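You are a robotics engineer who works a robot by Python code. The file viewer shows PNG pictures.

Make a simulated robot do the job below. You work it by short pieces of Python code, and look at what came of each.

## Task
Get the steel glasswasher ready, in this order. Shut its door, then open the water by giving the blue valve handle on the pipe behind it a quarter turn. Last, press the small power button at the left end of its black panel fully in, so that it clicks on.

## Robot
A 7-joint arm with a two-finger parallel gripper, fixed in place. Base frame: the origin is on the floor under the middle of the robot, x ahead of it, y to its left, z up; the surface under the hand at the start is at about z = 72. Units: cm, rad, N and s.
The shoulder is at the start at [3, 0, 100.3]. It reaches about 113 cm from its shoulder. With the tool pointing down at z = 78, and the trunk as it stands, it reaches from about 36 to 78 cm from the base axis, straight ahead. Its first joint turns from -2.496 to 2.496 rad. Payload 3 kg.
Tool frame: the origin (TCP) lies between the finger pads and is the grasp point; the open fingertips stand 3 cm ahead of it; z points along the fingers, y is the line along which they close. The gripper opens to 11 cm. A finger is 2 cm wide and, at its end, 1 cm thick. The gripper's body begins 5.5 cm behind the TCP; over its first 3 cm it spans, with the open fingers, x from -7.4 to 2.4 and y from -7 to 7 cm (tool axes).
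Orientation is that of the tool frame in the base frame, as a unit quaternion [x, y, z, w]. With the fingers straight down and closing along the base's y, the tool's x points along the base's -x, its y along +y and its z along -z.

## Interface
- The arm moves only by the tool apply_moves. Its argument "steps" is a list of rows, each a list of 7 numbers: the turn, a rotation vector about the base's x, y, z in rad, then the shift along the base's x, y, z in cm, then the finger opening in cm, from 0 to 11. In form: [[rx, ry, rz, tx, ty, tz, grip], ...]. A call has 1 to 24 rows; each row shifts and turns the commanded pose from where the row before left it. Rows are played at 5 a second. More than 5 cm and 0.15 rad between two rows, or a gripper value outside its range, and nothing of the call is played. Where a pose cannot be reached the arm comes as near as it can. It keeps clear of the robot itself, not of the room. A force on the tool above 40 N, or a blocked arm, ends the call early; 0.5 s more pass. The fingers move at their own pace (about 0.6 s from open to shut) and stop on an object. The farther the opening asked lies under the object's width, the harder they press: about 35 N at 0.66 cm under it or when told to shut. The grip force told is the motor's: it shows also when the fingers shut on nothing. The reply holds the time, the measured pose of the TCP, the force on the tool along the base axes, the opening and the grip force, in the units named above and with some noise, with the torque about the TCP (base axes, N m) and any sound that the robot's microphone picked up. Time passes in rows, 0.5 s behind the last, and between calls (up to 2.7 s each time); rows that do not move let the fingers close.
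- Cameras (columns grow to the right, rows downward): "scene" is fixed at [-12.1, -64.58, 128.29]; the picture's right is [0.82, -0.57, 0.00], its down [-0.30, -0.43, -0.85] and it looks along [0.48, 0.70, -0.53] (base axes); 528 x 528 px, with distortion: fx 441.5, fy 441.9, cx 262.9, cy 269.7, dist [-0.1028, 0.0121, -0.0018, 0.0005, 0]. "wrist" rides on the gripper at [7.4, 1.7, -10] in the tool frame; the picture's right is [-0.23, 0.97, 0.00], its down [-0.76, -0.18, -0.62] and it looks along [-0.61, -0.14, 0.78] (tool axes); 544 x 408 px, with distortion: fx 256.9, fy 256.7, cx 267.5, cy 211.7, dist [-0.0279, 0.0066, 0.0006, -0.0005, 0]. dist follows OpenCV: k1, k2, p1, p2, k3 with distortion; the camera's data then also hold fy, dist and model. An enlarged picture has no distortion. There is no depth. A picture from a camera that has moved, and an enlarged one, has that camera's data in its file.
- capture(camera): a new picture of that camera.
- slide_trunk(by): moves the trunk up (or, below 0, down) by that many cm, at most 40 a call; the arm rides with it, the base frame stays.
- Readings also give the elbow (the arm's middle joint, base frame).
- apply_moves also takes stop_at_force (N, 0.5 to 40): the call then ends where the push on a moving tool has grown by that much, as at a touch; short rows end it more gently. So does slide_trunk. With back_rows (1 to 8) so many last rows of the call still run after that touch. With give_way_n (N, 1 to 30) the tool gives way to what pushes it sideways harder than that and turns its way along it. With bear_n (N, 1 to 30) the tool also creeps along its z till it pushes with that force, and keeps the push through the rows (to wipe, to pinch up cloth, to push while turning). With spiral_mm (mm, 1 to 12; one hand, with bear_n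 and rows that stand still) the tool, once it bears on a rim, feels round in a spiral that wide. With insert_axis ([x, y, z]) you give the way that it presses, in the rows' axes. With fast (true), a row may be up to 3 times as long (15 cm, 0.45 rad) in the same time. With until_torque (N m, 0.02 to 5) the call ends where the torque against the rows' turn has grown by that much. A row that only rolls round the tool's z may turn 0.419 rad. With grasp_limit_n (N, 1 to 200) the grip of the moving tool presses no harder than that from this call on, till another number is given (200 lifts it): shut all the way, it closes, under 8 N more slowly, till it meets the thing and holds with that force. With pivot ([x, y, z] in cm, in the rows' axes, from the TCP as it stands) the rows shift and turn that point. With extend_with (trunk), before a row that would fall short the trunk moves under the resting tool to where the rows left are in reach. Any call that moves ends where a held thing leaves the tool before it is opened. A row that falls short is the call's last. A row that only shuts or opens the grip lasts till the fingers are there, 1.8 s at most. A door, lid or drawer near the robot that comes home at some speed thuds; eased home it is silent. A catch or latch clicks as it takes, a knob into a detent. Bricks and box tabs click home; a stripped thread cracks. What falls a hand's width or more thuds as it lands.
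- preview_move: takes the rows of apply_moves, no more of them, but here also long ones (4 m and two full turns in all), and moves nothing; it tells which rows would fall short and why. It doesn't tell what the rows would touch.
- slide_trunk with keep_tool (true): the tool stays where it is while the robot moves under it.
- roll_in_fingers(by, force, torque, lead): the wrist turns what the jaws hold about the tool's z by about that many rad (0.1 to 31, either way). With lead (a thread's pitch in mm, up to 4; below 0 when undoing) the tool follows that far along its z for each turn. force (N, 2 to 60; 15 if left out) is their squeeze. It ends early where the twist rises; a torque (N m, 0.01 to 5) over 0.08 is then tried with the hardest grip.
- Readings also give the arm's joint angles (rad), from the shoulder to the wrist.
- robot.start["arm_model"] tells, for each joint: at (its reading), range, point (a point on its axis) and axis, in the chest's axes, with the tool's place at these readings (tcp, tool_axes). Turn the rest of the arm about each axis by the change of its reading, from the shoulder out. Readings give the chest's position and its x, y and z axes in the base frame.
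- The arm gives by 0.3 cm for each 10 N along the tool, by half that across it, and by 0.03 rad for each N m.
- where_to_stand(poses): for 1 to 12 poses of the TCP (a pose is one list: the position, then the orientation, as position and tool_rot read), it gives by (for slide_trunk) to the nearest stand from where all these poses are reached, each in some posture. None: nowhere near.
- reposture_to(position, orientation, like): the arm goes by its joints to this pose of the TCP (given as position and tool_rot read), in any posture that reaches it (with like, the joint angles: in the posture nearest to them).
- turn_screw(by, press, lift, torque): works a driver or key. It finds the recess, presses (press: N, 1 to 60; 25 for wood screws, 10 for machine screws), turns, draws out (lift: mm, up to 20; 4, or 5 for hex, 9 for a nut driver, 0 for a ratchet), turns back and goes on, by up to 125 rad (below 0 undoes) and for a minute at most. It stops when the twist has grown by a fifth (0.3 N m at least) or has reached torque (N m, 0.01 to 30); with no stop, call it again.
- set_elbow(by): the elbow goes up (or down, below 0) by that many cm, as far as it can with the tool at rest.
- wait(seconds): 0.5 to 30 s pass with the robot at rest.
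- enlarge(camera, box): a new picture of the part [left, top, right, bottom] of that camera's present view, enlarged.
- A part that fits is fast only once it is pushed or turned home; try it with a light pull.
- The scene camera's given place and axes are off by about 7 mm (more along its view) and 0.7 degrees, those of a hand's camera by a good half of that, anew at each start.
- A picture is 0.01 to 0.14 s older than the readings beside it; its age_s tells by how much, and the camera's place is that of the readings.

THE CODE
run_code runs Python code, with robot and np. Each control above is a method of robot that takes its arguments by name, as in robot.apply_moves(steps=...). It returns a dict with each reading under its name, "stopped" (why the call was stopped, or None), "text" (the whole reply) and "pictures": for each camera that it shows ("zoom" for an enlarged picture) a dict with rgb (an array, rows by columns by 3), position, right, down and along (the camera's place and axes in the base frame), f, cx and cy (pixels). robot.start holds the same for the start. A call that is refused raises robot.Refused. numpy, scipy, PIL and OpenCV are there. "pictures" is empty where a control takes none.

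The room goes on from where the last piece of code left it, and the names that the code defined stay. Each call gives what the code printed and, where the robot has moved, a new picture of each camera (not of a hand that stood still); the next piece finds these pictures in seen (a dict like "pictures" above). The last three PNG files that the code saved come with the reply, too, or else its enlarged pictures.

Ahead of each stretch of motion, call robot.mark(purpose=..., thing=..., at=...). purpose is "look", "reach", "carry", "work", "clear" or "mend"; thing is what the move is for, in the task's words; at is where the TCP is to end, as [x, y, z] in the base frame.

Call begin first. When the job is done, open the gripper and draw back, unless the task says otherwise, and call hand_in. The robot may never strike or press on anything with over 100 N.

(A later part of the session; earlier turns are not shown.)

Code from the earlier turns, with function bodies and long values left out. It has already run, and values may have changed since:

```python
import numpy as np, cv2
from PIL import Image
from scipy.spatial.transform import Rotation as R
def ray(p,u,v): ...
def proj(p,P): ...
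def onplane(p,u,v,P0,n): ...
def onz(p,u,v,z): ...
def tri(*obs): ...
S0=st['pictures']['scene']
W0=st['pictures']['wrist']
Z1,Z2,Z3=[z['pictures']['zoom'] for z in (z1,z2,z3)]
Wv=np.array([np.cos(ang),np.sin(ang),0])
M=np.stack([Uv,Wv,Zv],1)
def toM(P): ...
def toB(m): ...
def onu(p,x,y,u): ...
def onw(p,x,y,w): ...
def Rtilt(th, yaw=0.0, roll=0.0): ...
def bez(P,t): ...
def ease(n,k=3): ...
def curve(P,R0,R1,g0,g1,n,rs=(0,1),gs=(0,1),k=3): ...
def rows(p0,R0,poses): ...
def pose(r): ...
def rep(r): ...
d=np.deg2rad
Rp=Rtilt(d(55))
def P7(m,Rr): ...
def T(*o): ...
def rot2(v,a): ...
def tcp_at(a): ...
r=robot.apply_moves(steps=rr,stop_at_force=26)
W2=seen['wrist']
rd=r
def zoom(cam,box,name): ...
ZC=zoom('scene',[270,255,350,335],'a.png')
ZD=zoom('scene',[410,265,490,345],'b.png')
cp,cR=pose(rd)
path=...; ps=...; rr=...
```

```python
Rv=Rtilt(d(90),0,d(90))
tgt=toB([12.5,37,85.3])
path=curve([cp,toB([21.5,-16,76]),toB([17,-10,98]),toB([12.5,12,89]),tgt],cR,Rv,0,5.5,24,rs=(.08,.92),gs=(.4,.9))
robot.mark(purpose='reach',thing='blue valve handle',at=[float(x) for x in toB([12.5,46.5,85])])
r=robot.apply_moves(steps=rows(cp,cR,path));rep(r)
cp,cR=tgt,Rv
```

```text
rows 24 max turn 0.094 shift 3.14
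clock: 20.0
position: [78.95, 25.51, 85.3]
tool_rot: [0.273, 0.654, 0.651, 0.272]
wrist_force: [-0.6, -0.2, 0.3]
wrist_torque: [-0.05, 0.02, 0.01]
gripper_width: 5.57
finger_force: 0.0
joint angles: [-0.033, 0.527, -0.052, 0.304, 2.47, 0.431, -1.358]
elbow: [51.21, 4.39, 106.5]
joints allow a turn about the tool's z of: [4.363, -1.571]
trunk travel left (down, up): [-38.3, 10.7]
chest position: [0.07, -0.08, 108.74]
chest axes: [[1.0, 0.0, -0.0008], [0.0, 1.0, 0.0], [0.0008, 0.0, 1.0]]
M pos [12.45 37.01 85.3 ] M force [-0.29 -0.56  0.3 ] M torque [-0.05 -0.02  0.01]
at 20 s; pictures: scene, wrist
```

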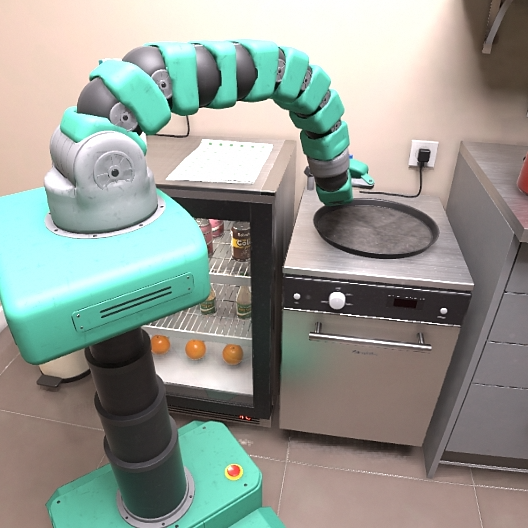

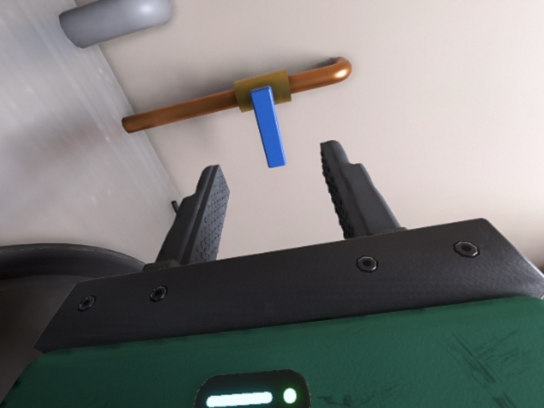

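```python
W3=seen['wrist'];rv0=r
ZV=zoom('wrist',[190,60,350,180],'a.png')
Image.fromarray(Z2['rgb'][170:302,200:332]).resize((1056,1056),Image.BICUBIC).save('b.png')
ZS=zoom('scene',[290,130,390,230],'c.png')
print({k:v for k,v in ZV.items() if k!='rgb'},toM(ZV['position']))
```

```text
{'position': array([66.57, 23.76, 86.88]), 'right': array([ 0.16, -0.16,  0.97]), 'down': array([ 0.09, -0.98, -0.18]), 'along': array([ 0.98,  0.12, -0.14]), 'f': 862.1, 'cx': 263.1, 'cy': 516.1, 'age_s': 0.024} [ 4.86 27.07 86.88]
at 20 s; pictures: a.png, b.png, c.png
```

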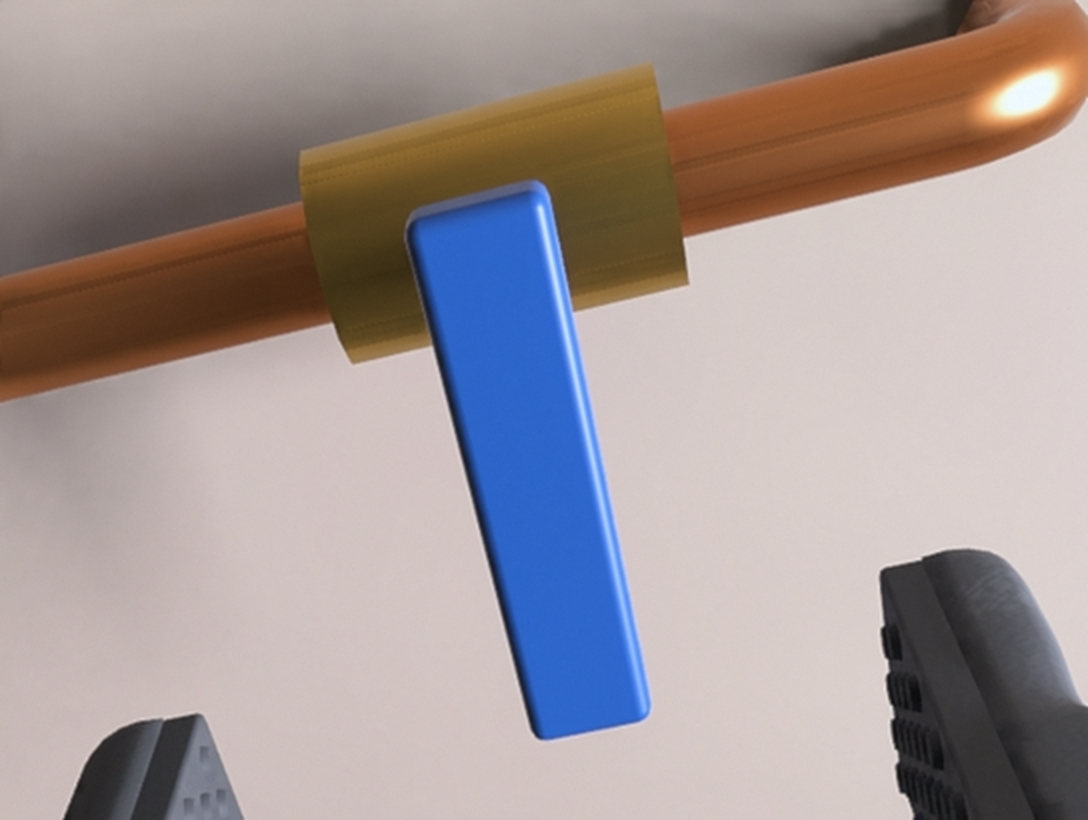

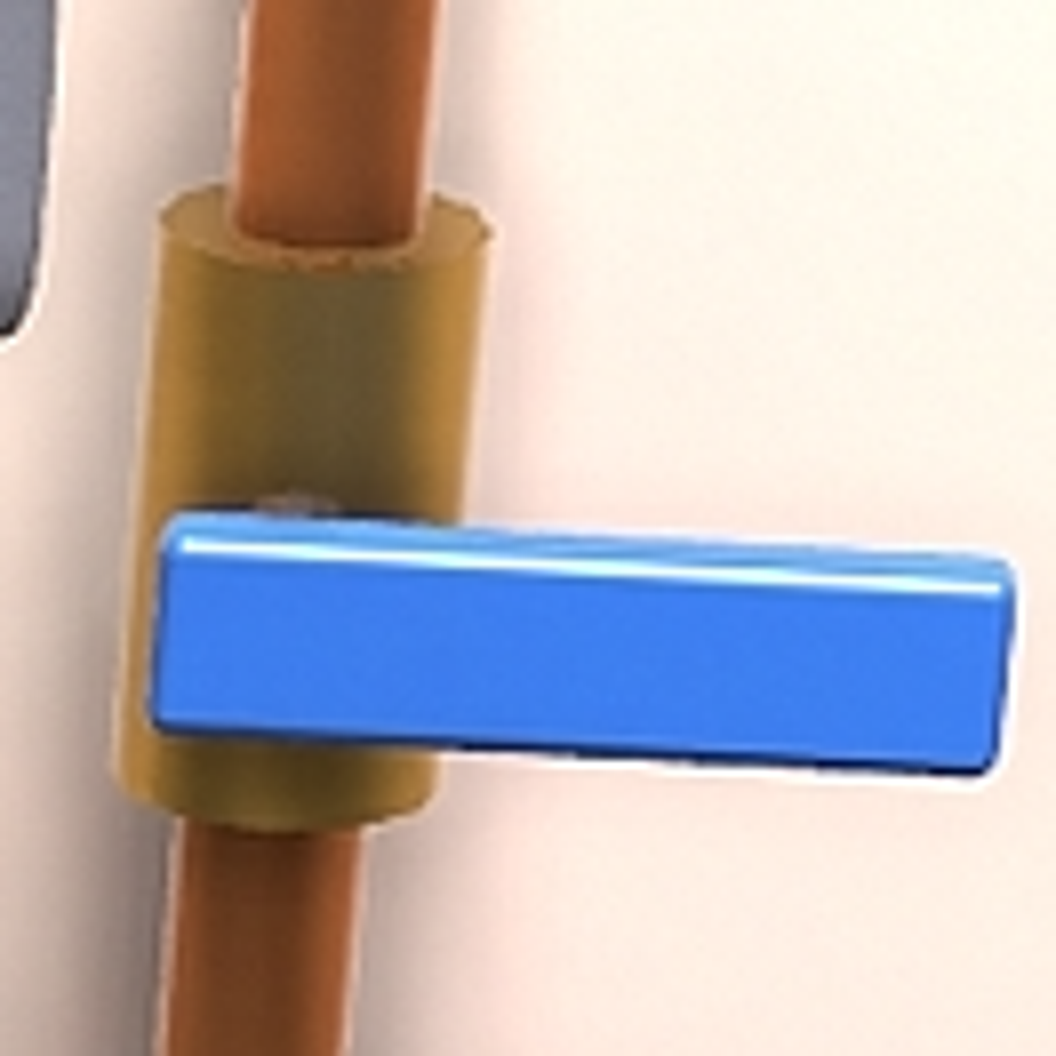

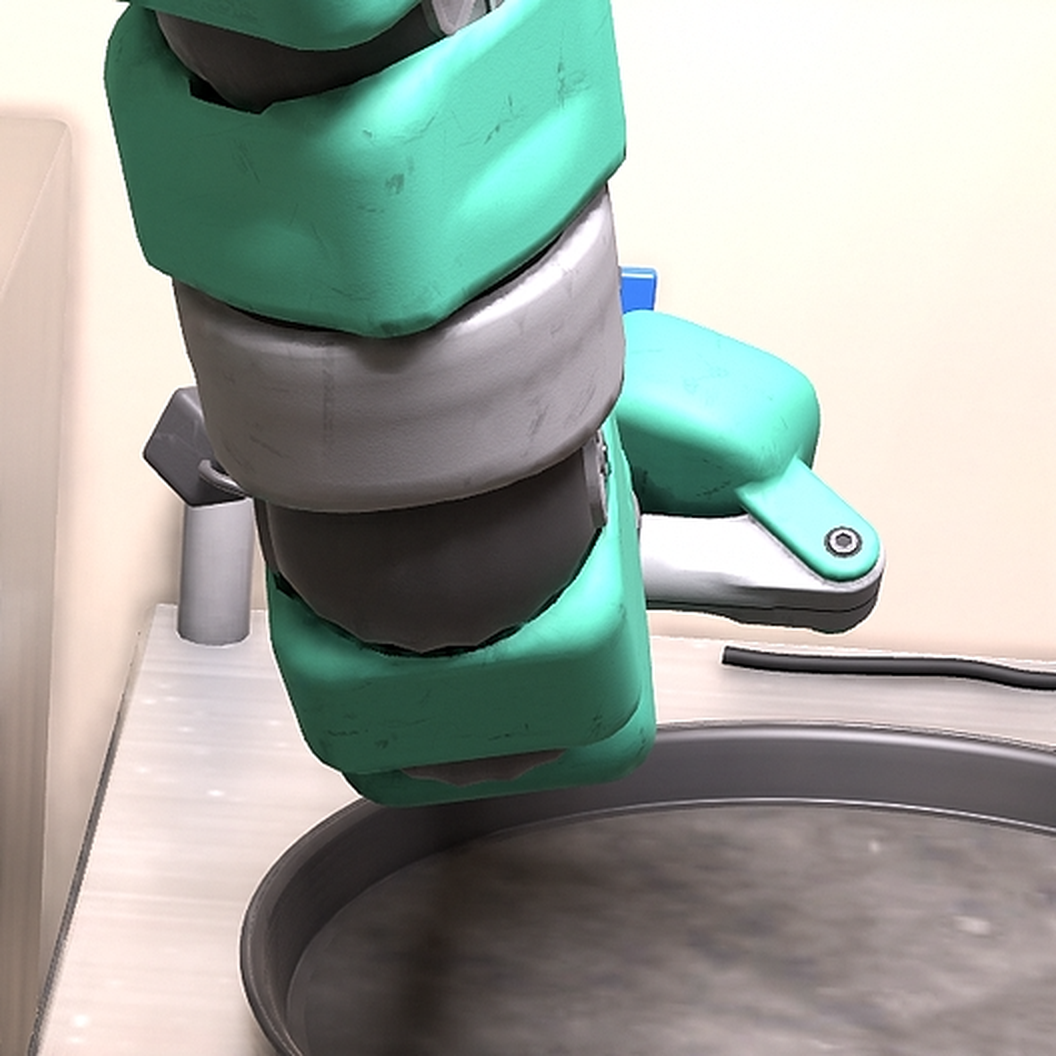

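```python
def z2p(x,y): return (200+(x+.5)/8-.5,170+(y+.5)/8-.5)
sc=dict(TL=(166,541),BL=(149,728),TR=(1018,587),BR=(997,776))
wr=dict(TL=(550,187),BL=(405,223),TR=(653,718),BR=(533,743))
for k in sc: print(k,T((Z2,*z2p(*sc[k])),(ZV,wr[k][0]/2,wr[k][1]/2)))
for w in (46,47,48,49,50):
    print(w,'scene',[onw(Z2,*z2p(*sc[k]),w)[[0,2]] for k in sc])
    print(w,'wrist',[onw(ZV,wr[k][0]/2,wr[k][1]/2,w)[[0,2]] for k in sc])
for w in (49,50,51,52):
    print(w,'body scene',[onw(Z2,*z2p(*q),w)[[0,2]] for q in [(160,218),(494,234),(113,778),(438,795)]])
    print(w,'body wrist',[onw(ZV,q[0]/2,q[1]/2,w)[[0,2]] for q in [(653,64),(689,283),(300,151),(353,364)]])
print('pipe foot',toM(onz(W3,126,125,72)),toM(onz(W3,126,125,72.3)))
# fingertips seen by the wrist camera, as a check of its mount
pp,RR=pose(rv0)
for y in (-2.785,2.785):
    print([2*proj(ZV,pp+RR.apply([x,y,3]))[0] for x in (0.6,0.8,1.0)])
print('protrusion',onw(ZS,884/2,570/2,24),onw(ZS,884/2,570/2,27),'cam',onw(ZS,143/2,455/2,27))
```

```text
TL (array([ 9.11, 46.33, 86.28]), [0.25, 0.25])
BL (array([ 9.09, 46.28, 84.79]), [0.29, 0.29])
TR (array([15.4 , 46.24, 86.24]), [0.25, 0.25])
BR (array([15.38, 46.2 , 84.75]), [0.29, 0.29])
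46 scene [array([ 8.93, 86.56]), array([ 8.92, 85.12]), array([15.28, 86.54]), array([15.28, 85.1 ])]
46 wrist [array([ 9.22, 86.12]), array([ 9.22, 84.6 ]), array([15.41, 86.03]), array([15.41, 84.51])]
47 scene [array([ 8.92, 86.25]), array([ 8.91, 84.8 ]), array([15.31, 86.24]), array([15.31, 84.78])]
47 wrist [array([ 9.45, 86.08]), array([ 9.44, 84.48]), array([15.97, 85.98]), array([15.97, 84.38])]
48 scene [array([ 8.9 , 85.95]), array([ 8.9 , 84.49]), array([15.34, 85.94]), array([15.34, 84.47])]
48 wrist [array([ 9.68, 86.04]), array([ 9.67, 84.36]), array([16.52, 85.94]), array([16.53, 84.26])]
49 scene [array([ 8.89, 85.64]), array([ 8.88, 84.17]), array([15.38, 85.63]), array([15.37, 84.15])]
49 wrist [array([ 9.91, 86.  ]), array([ 9.9 , 84.24]), array([17.08, 85.89]), array([17.08, 84.13])]
50 scene [array([ 8.88, 85.34]), array([ 8.87, 83.86]), array([15.41, 85.33]), array([15.41, 83.84])]
50 wrist [array([10.15, 85.96]), array([10.13, 84.12]), array([17.64, 85.85]), array([17.64, 84.  ])]
49 body scene [array([ 8.64, 88.13]), array([11.17, 88.14]), array([ 8.64, 83.76]), array([11.14, 83.77])]
49 body wrist [array([ 8.93, 87.41]), array([11.35, 87.4 ]), array([ 8.88, 83.27]), array([11.34, 83.16])]
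50 body scene [array([ 8.62, 87.85]), array([11.17, 87.85]), array([ 8.62, 83.45]), array([11.14, 83.45])]
50 body wrist [array([ 9.12, 87.44]), array([11.64, 87.43]), array([ 9.06, 83.1 ]), array([11.63, 82.99])]
51 body scene [array([ 8.61, 87.56]), array([11.17, 87.56]), array([ 8.61, 83.13]), array([11.14, 83.13])]
51 body wrist [array([ 9.31, 87.46]), array([11.94, 87.45]), array([ 9.24, 82.94]), array([11.93, 82.82])]
52 body scene [array([ 8.59, 87.27]), array([11.17, 87.28]), array([ 8.59, 82.81]), array([11.15, 82.81])]
52 body wrist [array([ 9.49, 87.48]), array([12.23, 87.48]), array([ 9.42, 82.77]), array([12.22, 82.65])]
pipe foot [10.37 50.66 72.  ] [10.26 50.19 72.3 ]
[array([219.17, 789.29]), array([211.34, 769.62]), array([203.39, 749.63])]
[array([860.94, 653.41]), array([858.21, 631.48]), array([855.43, 609.16])]
protrusion [21.1  24.   85.92] [21.37 27.   84.81] cam [ 1.72 27.   86.76]
at 20 s; pictures: none, as the robot has not moved
```

```python
tgt=toB([13.7,45.4,85.15])
path=curve([cp,toB([13.7,41,85.15]),tgt],cR,Rv,5.5,3.6,9,k=2)
r=robot.apply_moves(steps=rows(cp,cR,path));rep(r)
cp=tgt;rv1=r
ZV2=zoom('wrist',[170,50,370,200],'a.png')
```

```text
rows 9 max turn 0.000 shift 1.22
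clock: 22.8
position: [85.76, 30.88, 85.15]
tool_rot: [0.27, 0.654, 0.653, 0.272]
wrist_force: [-0.2, 0.0, 0.5]
wrist_torque: [-0.04, 0.01, -0.04]
gripper_width: 3.59
finger_force: 0.0
joint angles: [0.026, 0.607, -0.134, 0.145, 2.428, 0.307, -1.169]
elbow: [52.29, 6.82, 100.7]
joints allow a turn about the tool's z of: [4.189, -2.094]
trunk travel left (down, up): [-38.3, 10.7]
chest position: [0.09, -0.07, 108.78]
chest axes: [[1.0, 0.0, -0.0008], [0.0, 1.0, -0.0001], [0.0008, 0.0001, 1.0]]
M pos [13.53 45.61 85.15] M force [-0.14 -0.14  0.5 ] M torque [-0.04 -0.02 -0.04]
at 23 s; pictures: scene, wrist, a.png
```

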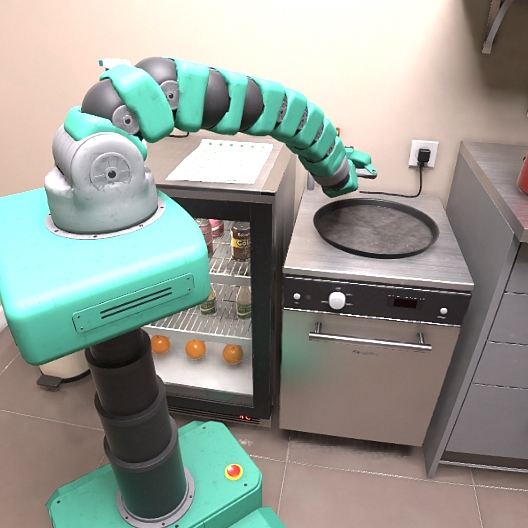

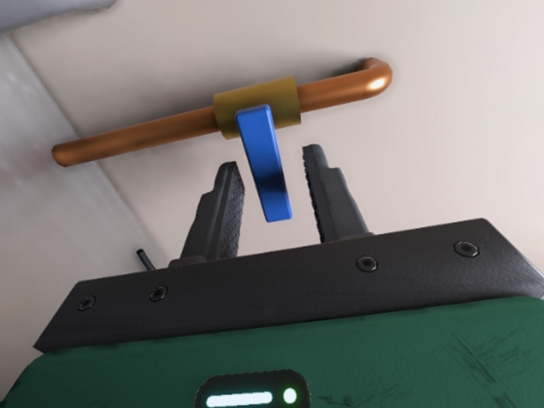

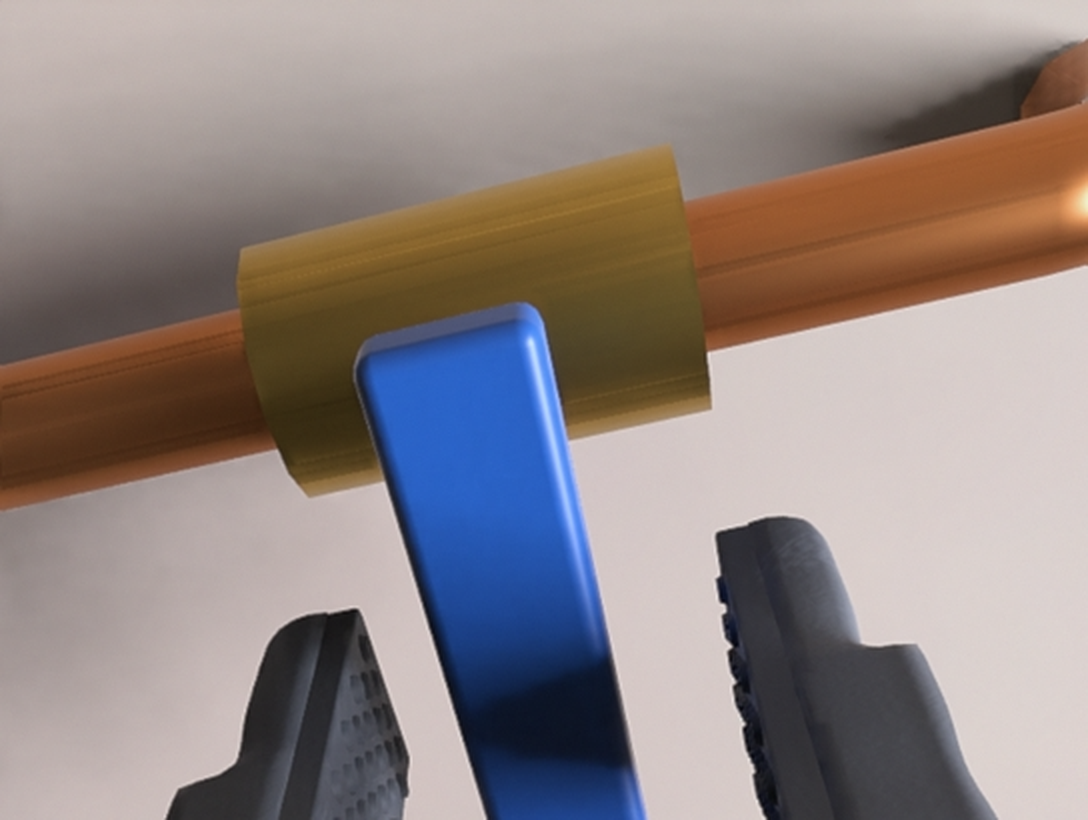

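```python
W4=seen['wrist']
ZV3=zoom('wrist',[200,120,360,240],'a.png')
wr2=dict(TL=(543,316),BL=(355,362))
for k in wr2: print(k,T((ZV2,wr2[k][0]/2,wr2[k][1]/2),(ZV,wr[k][0]/2,wr[k][1]/2)))
print('TR',T((W4,292.5,218),(ZV,wr['TR'][0]/2,wr['TR'][1]/2)),'BR',T((W4,266,222),(ZV,wr['BR'][0]/2,wr['BR'][1]/2)))
b1=[(653,64),(689,283),(300,151),(353,364)];b2=[(671,145),(711,407),(240,249),(308,497)]
def bis(p,a,b):
    o,r1=ray(p,a[0]/2,a[1]/2);_,r2=ray(p,b[0]/2,b[1]/2);return proj(p,o+10*(r1+r2))[0]
for i in (0,2): print('body end',T((ZV,*bis(ZV,b1[i],b1[i+1])),(ZV2,*bis(ZV2,b2[i],b2[i+1]))))
pp,RR=pose(rv1)
for q in [(358,609),(409,762),(716,532)]:
    print('tip in tool',RR.inv().apply(onplane(ZV2,q[0]/2,q[1]/2,pp+RR.apply([0,0,3]),RR.apply([0,0,1]))-pp),RR.inv().apply(onplane(ZV2,q[0]/2,q[1]/2,pp+RR.apply([0,0,2.7]),RR.apply([0,0,1]))-pp))
def turnposes(p,Rr,ax,angs,g):
    out=[]
    for a in angs:
        Q=R.from_rotvec(-Wv*a);out.append((ax+Q.apply(p-ax),Q*Rr,g))
    return out
ax=toB([10.5,45.5,85.2])
ps=turnposes(cp,cR,ax,d(92)*ease(16),0)
print(toM(ps[-1][0]))
print(robot.preview_move(steps=rows(cp,cR,ps))['text'])
```

```text
TL (array([ 9.26, 46.1 , 86.16]), [0.04, 0.04])
BL (array([ 9.52, 47.09, 84.51]), [0.07, 0.07])
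TR (array([16.01, 47.07, 86.02]), [0.04, 0.04]) BR (array([16.13, 47.27, 84.39]), [0.05, 0.05])
body end (array([10.09, 48.88, 87.42]), [0.01, 0.01])
body end (array([10.46, 50.37, 83.01]), [0.05, 0.05])
tip in tool [ 1.08 -1.62  3.  ] [ 1.22 -1.55  2.7 ]
tip in tool [-0.88 -1.64  3.  ] [-0.69 -1.56  2.7 ]
tip in tool [1.09 2.15 3.  ] [1.23 2.14 2.7 ]
[10.44 45.4  88.4 ]
rows 16 max turn 0.124 shift 0.40
every row is in reach
at 23 s; pictures: scene, wrist, a.png
```

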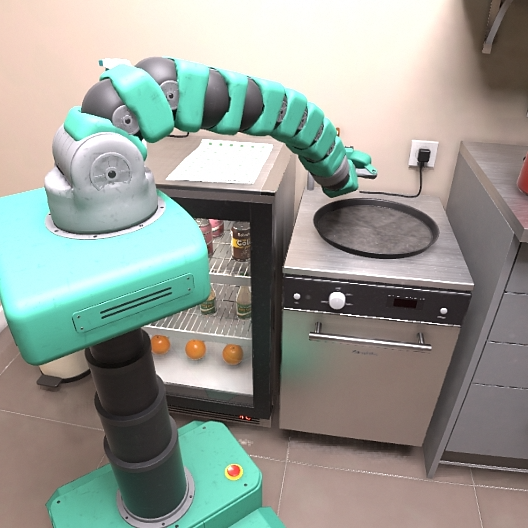

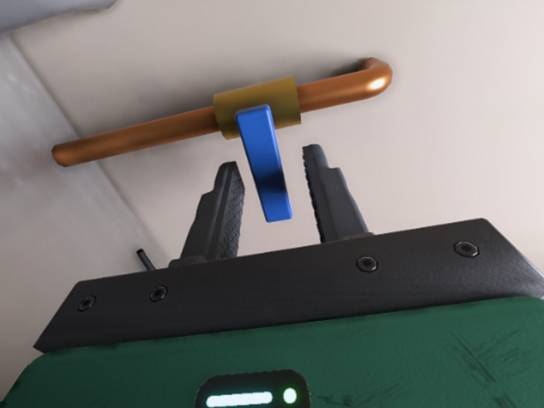

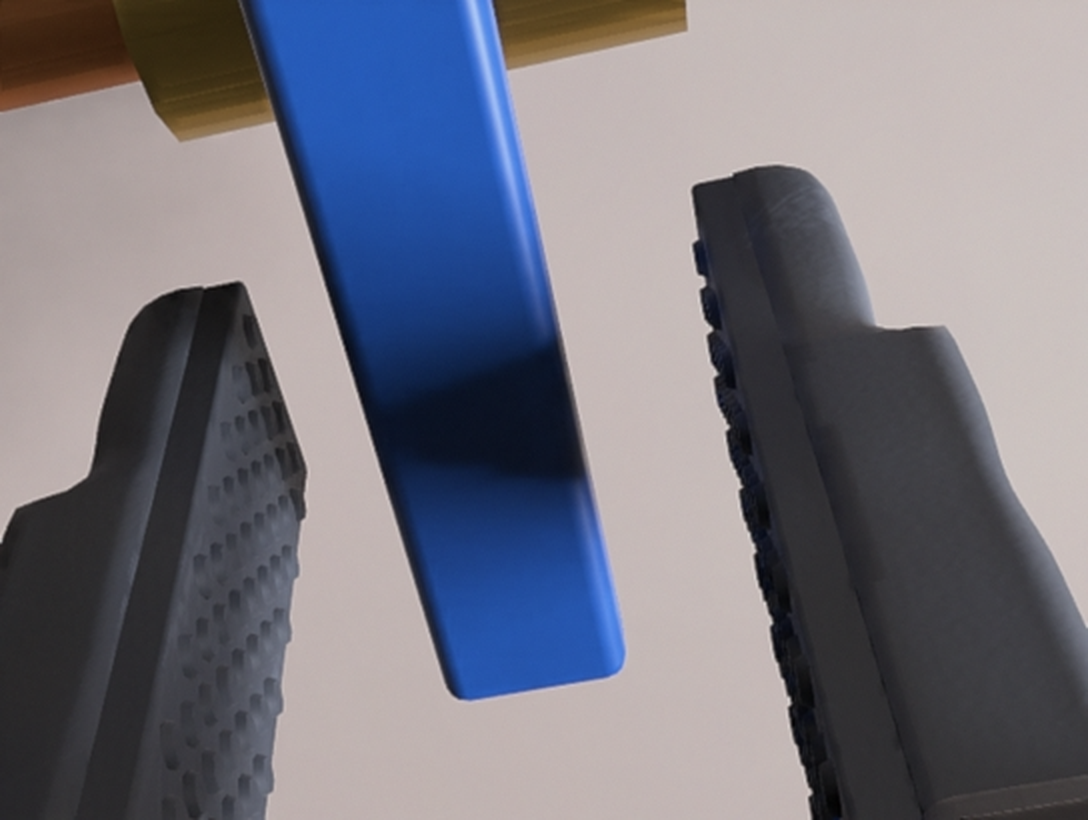

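```python
r=robot.apply_moves(steps=[[0,0,0,0,0,-0.12,0],[0,0,0,0,0,0,0],[0,0,0,0,0,0,0]],grasp_limit_n=20);rep(r)
pp,RR=pose(r)
ax=toB([10.6,45.6,85.02])
ps=turnposes(pp,RR,ax,d(90)*ease(24,5),0)
robot.mark(purpose='work',thing='blue valve handle',at=[float(x) for x in ps[-1][0]])
if 1.0<r['gripper_width']<2.0 and np.linalg.norm(r['wrist_force'])<15:
    r=robot.apply_moves(steps=rows(pp,RR,ps),stop_at_force=18,until_torque=0.6);rep(r)
```

```text
clock: 23.9
position: [85.76, 30.71, 85.01]
tool_rot: [0.271, 0.651, 0.654, 0.273]
wrist_force: [-0.9, -2.3, -1.0]
mean force: [-0.08, -0.41, -0.01]
wrist_torque: [-0.16, 0.03, 0.03]
gripper_width: 1.64
finger_force: 6.8
joint angles: [0.026, 0.609, -0.133, 0.143, 2.428, 0.309, -1.168]
elbow: [52.19, 7.09, 101.24]
joints allow a turn about the tool's z of: [4.189, -2.094]
trunk travel left (down, up): [-38.3, 10.7]
chest position: [0.1, -0.08, 108.77]
chest axes: [[1.0, 0.0, -0.001], [0.0, 1.0, 0.0], [0.001, 0.0, 1.0]]
M pos [13.65 45.49 85.01] M force [ 0.97 -2.27 -1.  ] M torque [-0.13 -0.09  0.03]
rows 24 max turn 0.083 shift 0.25
clock: 29.0
position: [83.63, 32.81, 87.87]
tool_rot: [-0.271, 0.651, 0.272, 0.654]
wrist_force: [1.2, -4.0, -9.9]
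wrist_torque: [0.16, 0.21, -0.23]
gripper_width: 1.56
finger_force: 17.2
joint angles: [-0.244, 0.55, 0.023, 0.223, 2.464, 0.363, -2.779]
elbow: [51.64, 10.88, 106.04]
joints allow a turn about the tool's z of: [5.76, -0.698]
trunk travel left (down, up): [-38.3, 10.7]
chest position: [0.1, 0.01, 108.71]
chest axes: [[1.0, 0.0, -0.0016], [0.0, 1.0, -0.0001], [0.0016, 0.0001, 1.0]]
M pos [10.66 45.49 87.87] M force [ 3.66 -2.01 -9.9 ] M torque [-0.03  0.26 -0.23]
at 29 s; pictures: scene, wrist
```

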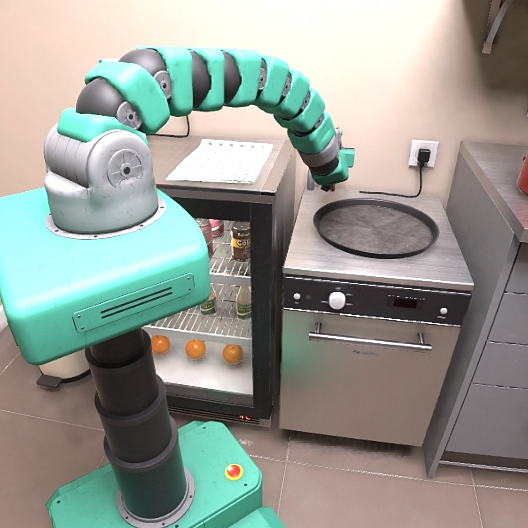

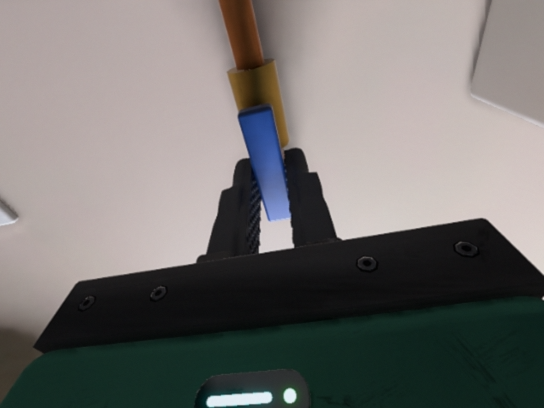

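```python
rv2=r;W5=seen['wrist']
ZV4=zoom('wrist',[160,70,380,235],'a.png')
a=[onw(W5,*q,46.8) for q in [(238,115),(272,108),(268,221),(292,217)]]
print(a);v=(a[2]+a[3]-a[0]-a[1])/2;print('angle',np.degrees(np.arctan2(v[2],v[0])))
# panel plane from the touch
pd,Rd=pose(rd)
print('tip on panel',toM(pd+Rd.apply([-1,0,3])),toM(pd+Rd.apply([-0.8,0,2.9])))
for w in (-2.5,-2,-1.5,-1,-0.5):
    print(w,'on',onw(ZC,353/2,551/2,w),'start',onw(ZD,437/2,602/2,w),onw(W2,7,205,w),'Off',onw(ZC,897/2,441/2,w),onw(W2,403,184,w),'lamp',onw(ZC,500/2,553/2,w),onw(W2,527,94,w))
print('knob',T((ZC,882/2,640/2),(W2,412,119)))
```

```text
[array([11.14, 46.8 , 83.78]), array([ 9.64, 46.8 , 83.82]), array([11.24, 46.8 , 90.  ]), array([ 9.83, 46.8 , 90.01])]
angle 88.63942356231107
tip on panel [21.57 -1.77 66.33] [21.57 -1.97 66.22]
-2.5 on [ 3.87 -2.5  65.33] start [39.11 -2.5  65.24] [39.55 -2.5  63.78] Off [13.62 -2.5  68.97] [14.36 -2.5  67.32] lamp [ 6.61 -2.5  65.62] [ 7.73 -2.5  63.97]
-2 on [ 3.83 -2.   64.97] start [39.27 -2.   64.88] [40.22 -2.   63.68] Off [13.64 -2.   68.63] [14.18 -2.   67.33] lamp [ 6.58 -2.   65.26] [ 7.32 -2.   63.87]
-1.5 on [ 3.79 -1.5  64.62] start [39.43 -1.5  64.53] [40.9  -1.5  63.57] Off [13.65 -1.5  68.3 ] [13.99 -1.5  67.35] lamp [ 6.56 -1.5  64.91] [ 6.91 -1.5  63.77]
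-1 on [ 3.75 -1.   64.26] start [39.59 -1.   64.17] [41.57 -1.   63.46] Off [13.67 -1.   67.96] [13.81 -1.   67.36] lamp [ 6.53 -1.   64.55] [ 6.5  -1.   63.67]
-0.5 on [ 3.71 -0.5  63.9 ] start [39.75 -0.5  63.82] [42.24 -0.5  63.36] Off [13.69 -0.5  67.63] [13.62 -0.5  67.38] lamp [ 6.51 -0.5  64.2 ] [ 6.09 -0.5  63.57]
knob (array([13.56, -2.4 , 64.18]), [0.29, 0.29])
at 29 s; pictures: a.png
```

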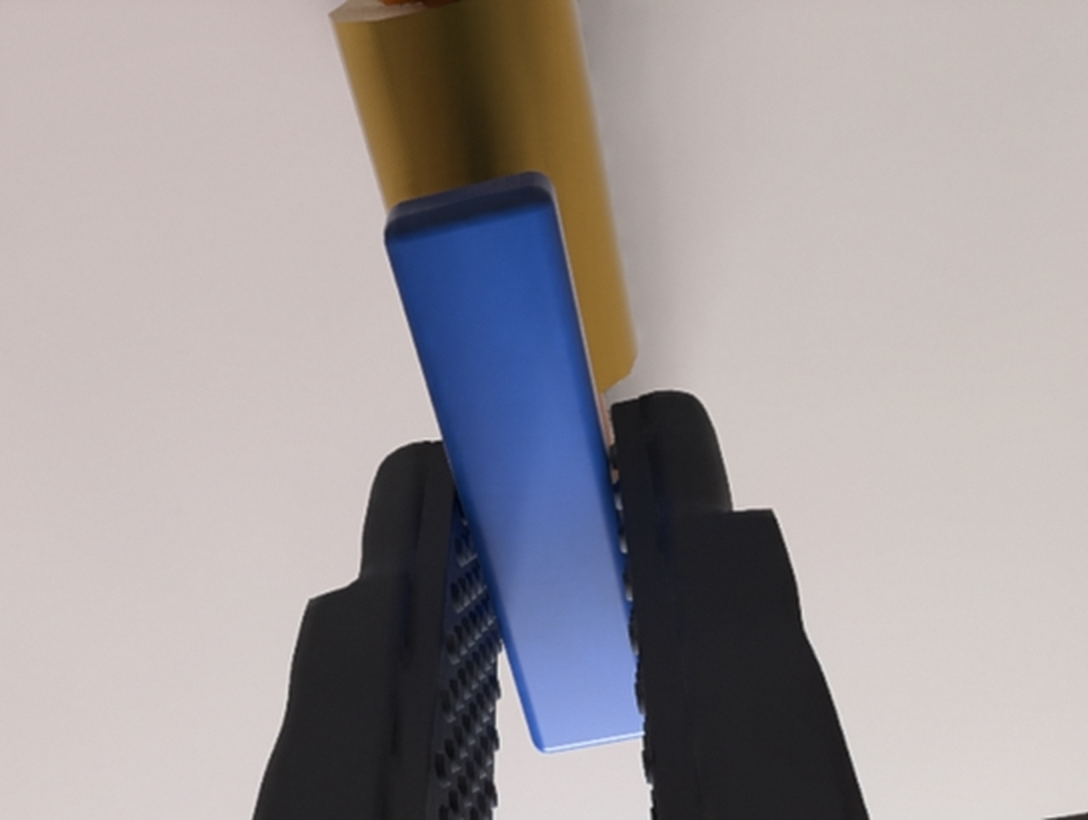

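```python
cp,cR=pose(rv2)
BTN=np.array([4.1,-2.1,63.7])
q0=toB([10.6,40,88.3])
for th,roll in ((65,0),(55,0),(65,20),(65,45),(65,90),(75,0),(75,90)):
    Rb=Rtilt(d(th),0,d(roll))
    tgt=toB(BTN+[0,-3.5,0])-Rb.apply([-0.9,0,3])
    path=curve([q0,toB([11,10,92]),toB([9,-17,92]),toB([5,-15,70]),tgt],cR,Rb,4.5,0,21,rs=(.05,.8),gs=(.3,.7))
    ps=[(q0,cR,4.5)]+path+[(tgt+4*Wv,Rb,0)]
    print(th,roll,robot.preview_move(steps=rows(cp,cR,ps))['text'])
for p,Rr,g in path: print(toM(p))
```

```text
rows 23 max turn 0.033 shift 5.51
65 0 would fall short: row 14, 15, 16, 17, 18, 19, 20, 21, 22, 23 (row 14: joint 4, 6, 7 at its end (1 is at the shoulder); short by 2.1 cm and 0.017 rad; another posture of the arm reaches the last pose; with extend_with the robot looks for a place from which the rows are in reach)
rows 23 max turn 0.046 shift 5.51
55 0 would fall short: row 15, 16, 17, 18, 19, 20, 21, 22, 23 (row 15: joint 4, 7 at its end (1 is at the shoulder); short by 3.0 cm and 0.035 rad; another posture of the arm reaches the last pose; with extend_with the robot looks for a place from which the rows are in reach)
rows 23 max turn 0.041 shift 5.51
65 20 would fall short: row 18, 19, 20, 21, 22, 23 (row 18: joint 3, 7 at its end (1 is at the shoulder); short by 0.9 cm and 0.0 rad; another posture of the arm reaches the last pose; with extend_with the robot looks for a place from which the rows are in reach)
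rows 23 max turn 0.066 shift 5.51
65 45 every row is in reach
rows 23 max turn 0.120 shift 5.51
65 90 every row is in reach
rows 23 max turn 0.020 shift 5.51
75 0 would fall short: row 12, 13, 14, 15, 16, 17, 18, 19, 20, 21, 22, 23 (row 12: joint 6, 7 at its end (1 is at the shoulder); short by 1.7 cm and 0.0 rad; another posture of the arm reaches the last pose; with extend_with the robot looks for a place from which the rows are in reach)
rows 23 max turn 0.118 shift 5.51
75 90 every row is in reach
[10.61 39.03 88.42]
[10.63 37.08 88.65]
[10.64 34.16 88.97]
[10.63 30.26 89.33]
[10.59 26.35 89.62]
[10.52 22.44 89.81]
[10.4  18.52 89.88]
[10.24 14.61 89.8 ]
[10.03 10.7  89.54]
[ 9.77  6.82 89.04]
[ 9.43  3.   88.26]
[ 9.02 -0.71 87.09]
[ 8.5  -4.23 85.44]
[ 7.86 -7.37 83.21]
[ 7.11 -9.89 80.31]
[  6.26 -11.49  76.85]
[  5.36 -12.    73.09]
[  4.47 -11.43  69.32]
[  3.83 -10.3   66.7 ]
[ 3.4  -9.18 65.15]
[ 3.2  -8.5  64.48]
at 29 s; pictures: scene, wrist
```

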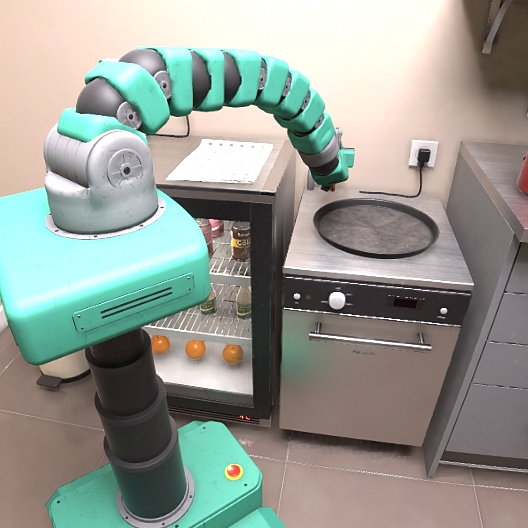

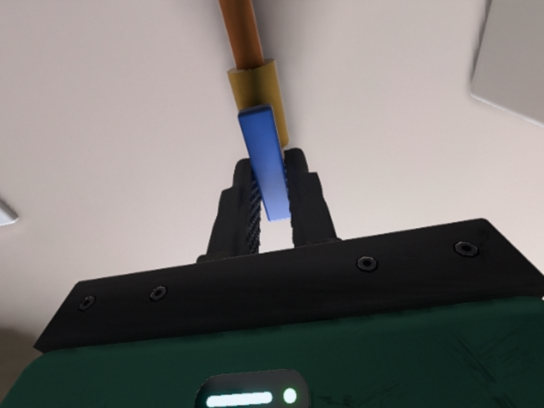

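```python
Rb=Rtilt(d(65),0,d(60))
tipT=np.array([-0.75,0.7,2.95])
q0=toB([10.65,40,88.1])
pre=toB(BTN+[0,-3.5,0])-Rb.apply(tipT)
ps1=[(cp,cR,4.0)]+curve([cp,q0],cR,cR,4,4,5,k=1)
ps2=curve([q0,toB([11,10,91]),toB([9,-15,91]),toB([5,-13.5,70]),pre],cR,Rb,4,0,24,rs=(.05,.8),gs=(.3,.7),k=4)
pv=robot.preview_move(steps=rows(cp,cR,[ps1[-1]]+ps2[2:]+[(pre+4.5*Wv,Rb,0)]))['text'];print(pv)
if pv.startswith('every'):
    robot.mark(purpose='clear',thing='blue valve handle',at=[float(x) for x in q0])
    r=robot.apply_moves(steps=rows(cp,cR,ps1));rep(r)
    W6=robot.capture(camera='wrist')['pictures']['wrist']
    Image.fromarray(W6['rgb']).resize((1088,816),Image.LANCZOS).save('w.png')
    if r['stopped'] is None:
        robot.mark(purpose='reach',thing='power button',at=[float(x) for x in pre])
        r=robot.apply_moves(steps=rows(q0,cR,ps2));rep(r)
        cp,cR=pre,Rb
```

```text
rows 24 max turn 0.075 shift 5.50
every row is in reach
rows 6 max turn 0.000 shift 1.37
clock: 32.3
position: [79.7, 28.93, 88.28]
tool_rot: [-0.274, 0.648, 0.274, 0.655]
wrist_force: [0.5, -0.2, -0.6]
wrist_torque: [0.02, -0.02, -0.04]
gripper_width: 4.01
finger_force: 0.1
joint angles: [-0.236, 0.508, 0.065, 0.305, 2.416, 0.424, -2.89]
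elbow: [50.96, 7.95, 108.7]
joints allow a turn about the tool's z of: [5.934, -0.698]
trunk travel left (down, up): [-38.2, 10.8]
chest position: [0.08, 0.01, 108.75]
chest axes: [[1.0, 0.0, -0.0008], [0.0, 1.0, 0.0], [0.0008, 0.0, 1.0]]
M pos [10.58 39.97 88.28] M force [ 0.5   0.21 -0.6 ] M torque [ 0.03 -0.   -0.04]
rows 24 max turn 0.075 shift 3.43
clock: 38.0
position: [40.65, -0.85, 64.08]
tool_rot: [0.107, 0.835, 0.429, 0.329]
wrist_force: [-1.8, -0.3, 0.5]
wrist_torque: [-0.02, 0.01, 0.02]
gripper_width: 0.0
finger_force: 20.1
joint angles: [0.686, 0.593, 0.079, 0.485, 1.751, 0.403, -2.721]
elbow: [31.0, -27.51, 94.78]
joints allow a turn about the tool's z of: [5.585, -0.349]
trunk travel left (down, up): [-38.2, 10.8]
chest position: [0.02, 0.04, 108.54]
chest axes: [[1.0, 0.0, -0.0005], [0.0, 1.0, 0.0001], [0.0005, -0.0001, 1.0]]
M pos [ 3.69 -8.65 64.08] M force [-1.07 -1.48  0.5 ] M torque [-0.02 -0.01  0.02]
at 38 s; pictures: scene, wrist, w.png
```

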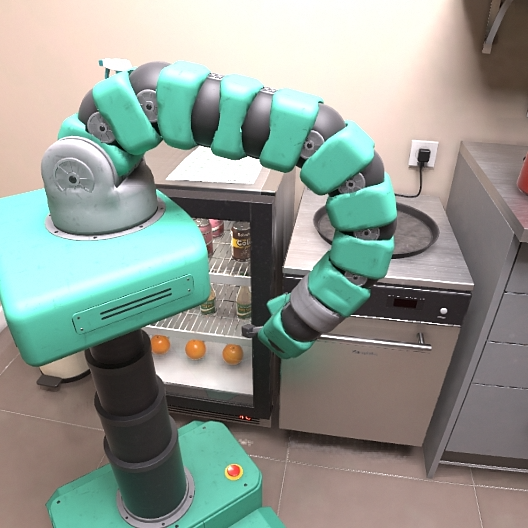

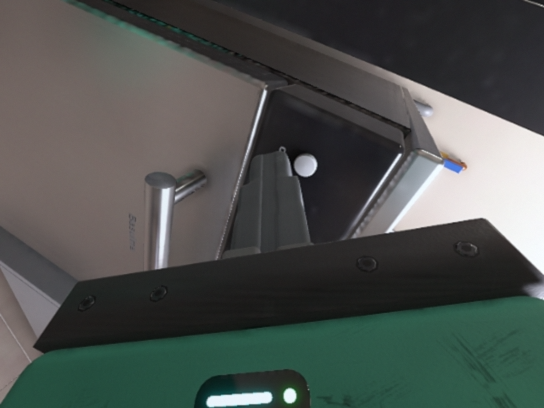

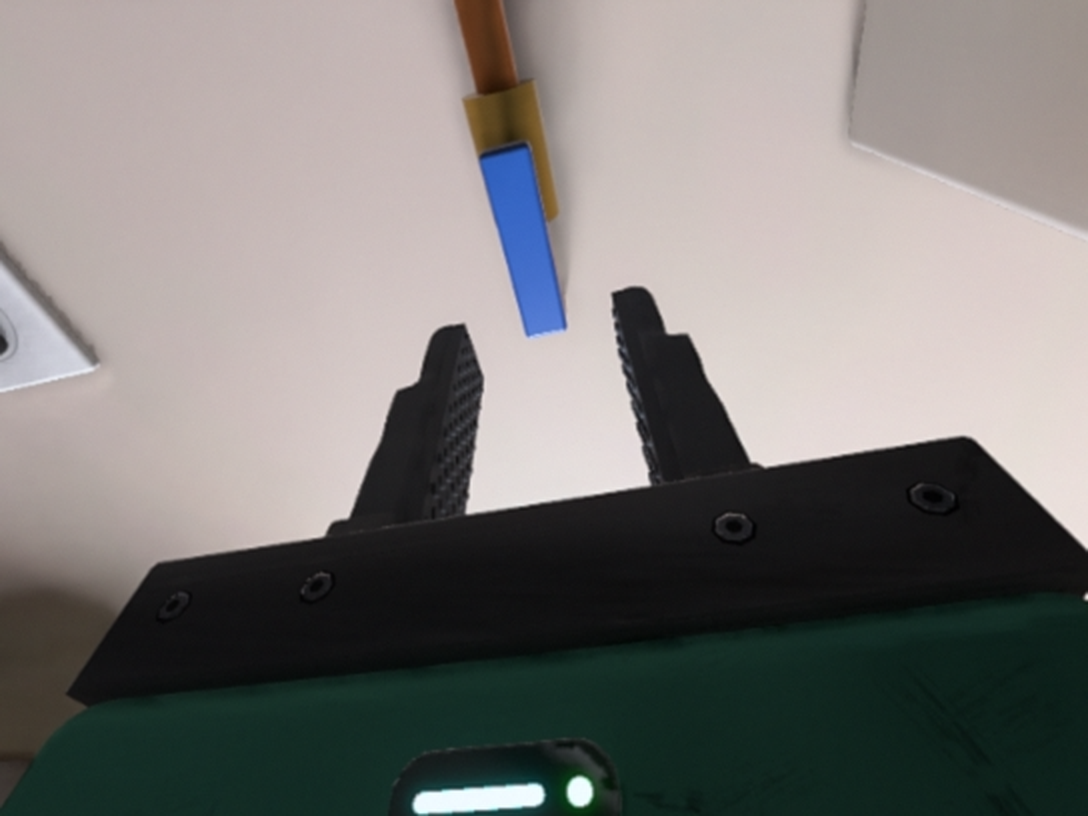

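```python
rb0=r;W7=seen['wrist']
a=[onw(W6,q[0]/2,q[1]/2,46.8) for q in [(479,157),(531,146),(528,338),(567,331)]]
v=(a[2]+a[3]-a[0]-a[1])/2;print('valve angle',np.degrees(np.arctan2(v[2],v[0])),a)
ZP=zoom('wrist',[230,110,370,215],'a.png')
g=cv2.cvtColor(ZP['rgb'],cv2.COLOR_RGB2GRAY)
n,lab,stt,cen=cv2.connectedComponentsWithStats((g>150).astype(np.uint8))
c=proj(ZP,toB(onw(W7,306,165,-2.1)))[0];i=lab[int(c[1]),int(c[0])];print(c,cen[i],stt[i])
for w in (-2.6,-2.1,-1.6,-1.1): print(w,onw(ZP,*cen[i],w),onw(W7,306.5,165.5,w),'corner',onw(W7,268,85,w+.4))
pp,RR=pose(rb0);print('tip',toM(pp+RR.apply(tipT)),'cam bias',RR.apply([0.1,0.27,0])@M)
```

```text
valve angle 89.4649753894311 [array([11.14, 46.8 , 83.81]), array([ 9.55, 46.8 , 83.87]), array([11.14, 46.8 , 90.14]), array([ 9.67, 46.8 , 90.17])]
[293.81 216.08] [292.55 218.5 ] [ 250  179   86   81 5485]
-2.6 [ 3.72 -2.6  64.33] [ 3.68 -2.6  64.37] corner [ 0.13 -2.2  60.04]
-2.1 [ 3.94 -2.1  64.27] [ 3.91 -2.1  64.31] corner [ 0.24 -1.7  59.85]
-1.6 [ 4.17 -1.6  64.2 ] [ 4.13 -1.6  64.26] corner [ 0.35 -1.2  59.66]
-1.1 [ 4.4  -1.1  64.14] [ 4.36 -1.1  64.2 ] corner [ 0.46 -0.7  59.47]
tip [ 3.99 -5.56 63.75] cam bias [-0.22  0.08  0.17]
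at 38 s; pictures: a.png
```

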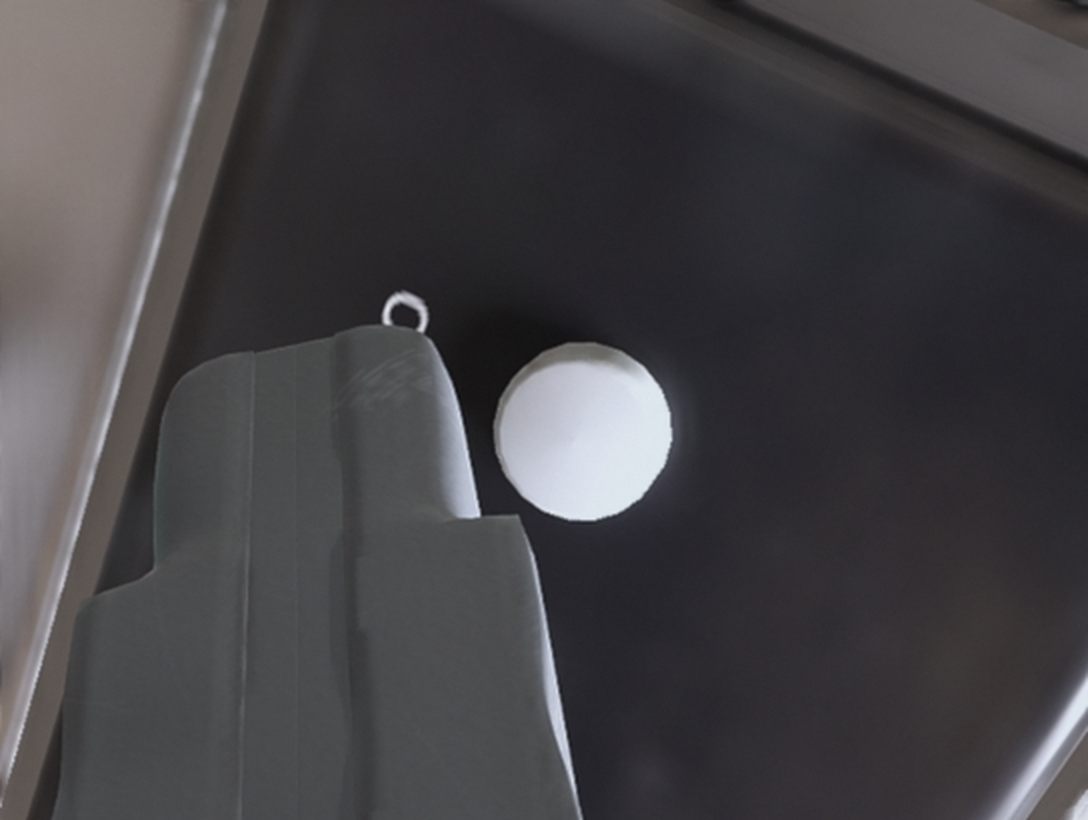

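```python
def mrow(u,w,z,g=0): return [0,0,0,*map(float,M@np.array([u,w,z])),g]
rr=[mrow(.05,.6,.1),mrow(.06,.9,.15),mrow(.05,.8,.1),mrow(0,.45,0),mrow(0,.25,0)]+[mrow(0,.12,0)]*16+[mrow(0,-.6,0),mrow(0,-1.2,0),mrow(0,-1.2,0)]
print(robot.preview_move(steps=rr)['text'])
robot.mark(purpose='work',thing='power button',at=[float(x) for x in pp+M@np.array([.16,3.9,.35])])
r=robot.apply_moves(steps=rr,stop_at_force=15,back_rows=3);rep(r)
rb1=r
ZP2=zoom('wrist',[200,90,420,255],'a.png')
ZS2=zoom('scene',[350,265,480,345],'b.png')
```

```text
every row is in reach
clock: 43.2
position: [41.31, -0.3, 64.63]
tool_rot: [0.107, 0.835, 0.429, 0.329]
wrist_force: [0.6, -0.4, 0.2]
wrist_torque: [0.03, 0.01, -0.01]
gripper_width: 0.0
finger_force: 20.0
joint angles: [0.648, 0.588, 0.093, 0.489, 1.758, 0.407, -2.716]
elbow: [31.71, -26.85, 95.13]
joints allow a turn about the tool's z of: [5.585, -0.524]
a touch in row 17; it went on from row 22
trunk travel left (down, up): [-38.0, 11.0]
chest position: [0.01, 0.04, 108.54]
chest axes: [[1.0, 0.0, -0.0005], [0.0, 1.0, 0.0], [0.0005, 0.0, 1.0]]
heard: click
M pos [ 3.77 -7.8  64.63] M force [0.71 0.14 0.2 ] M torque [ 0.01  0.03 -0.01]
at 43 s; pictures: scene, wrist, a.png, b.png
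```

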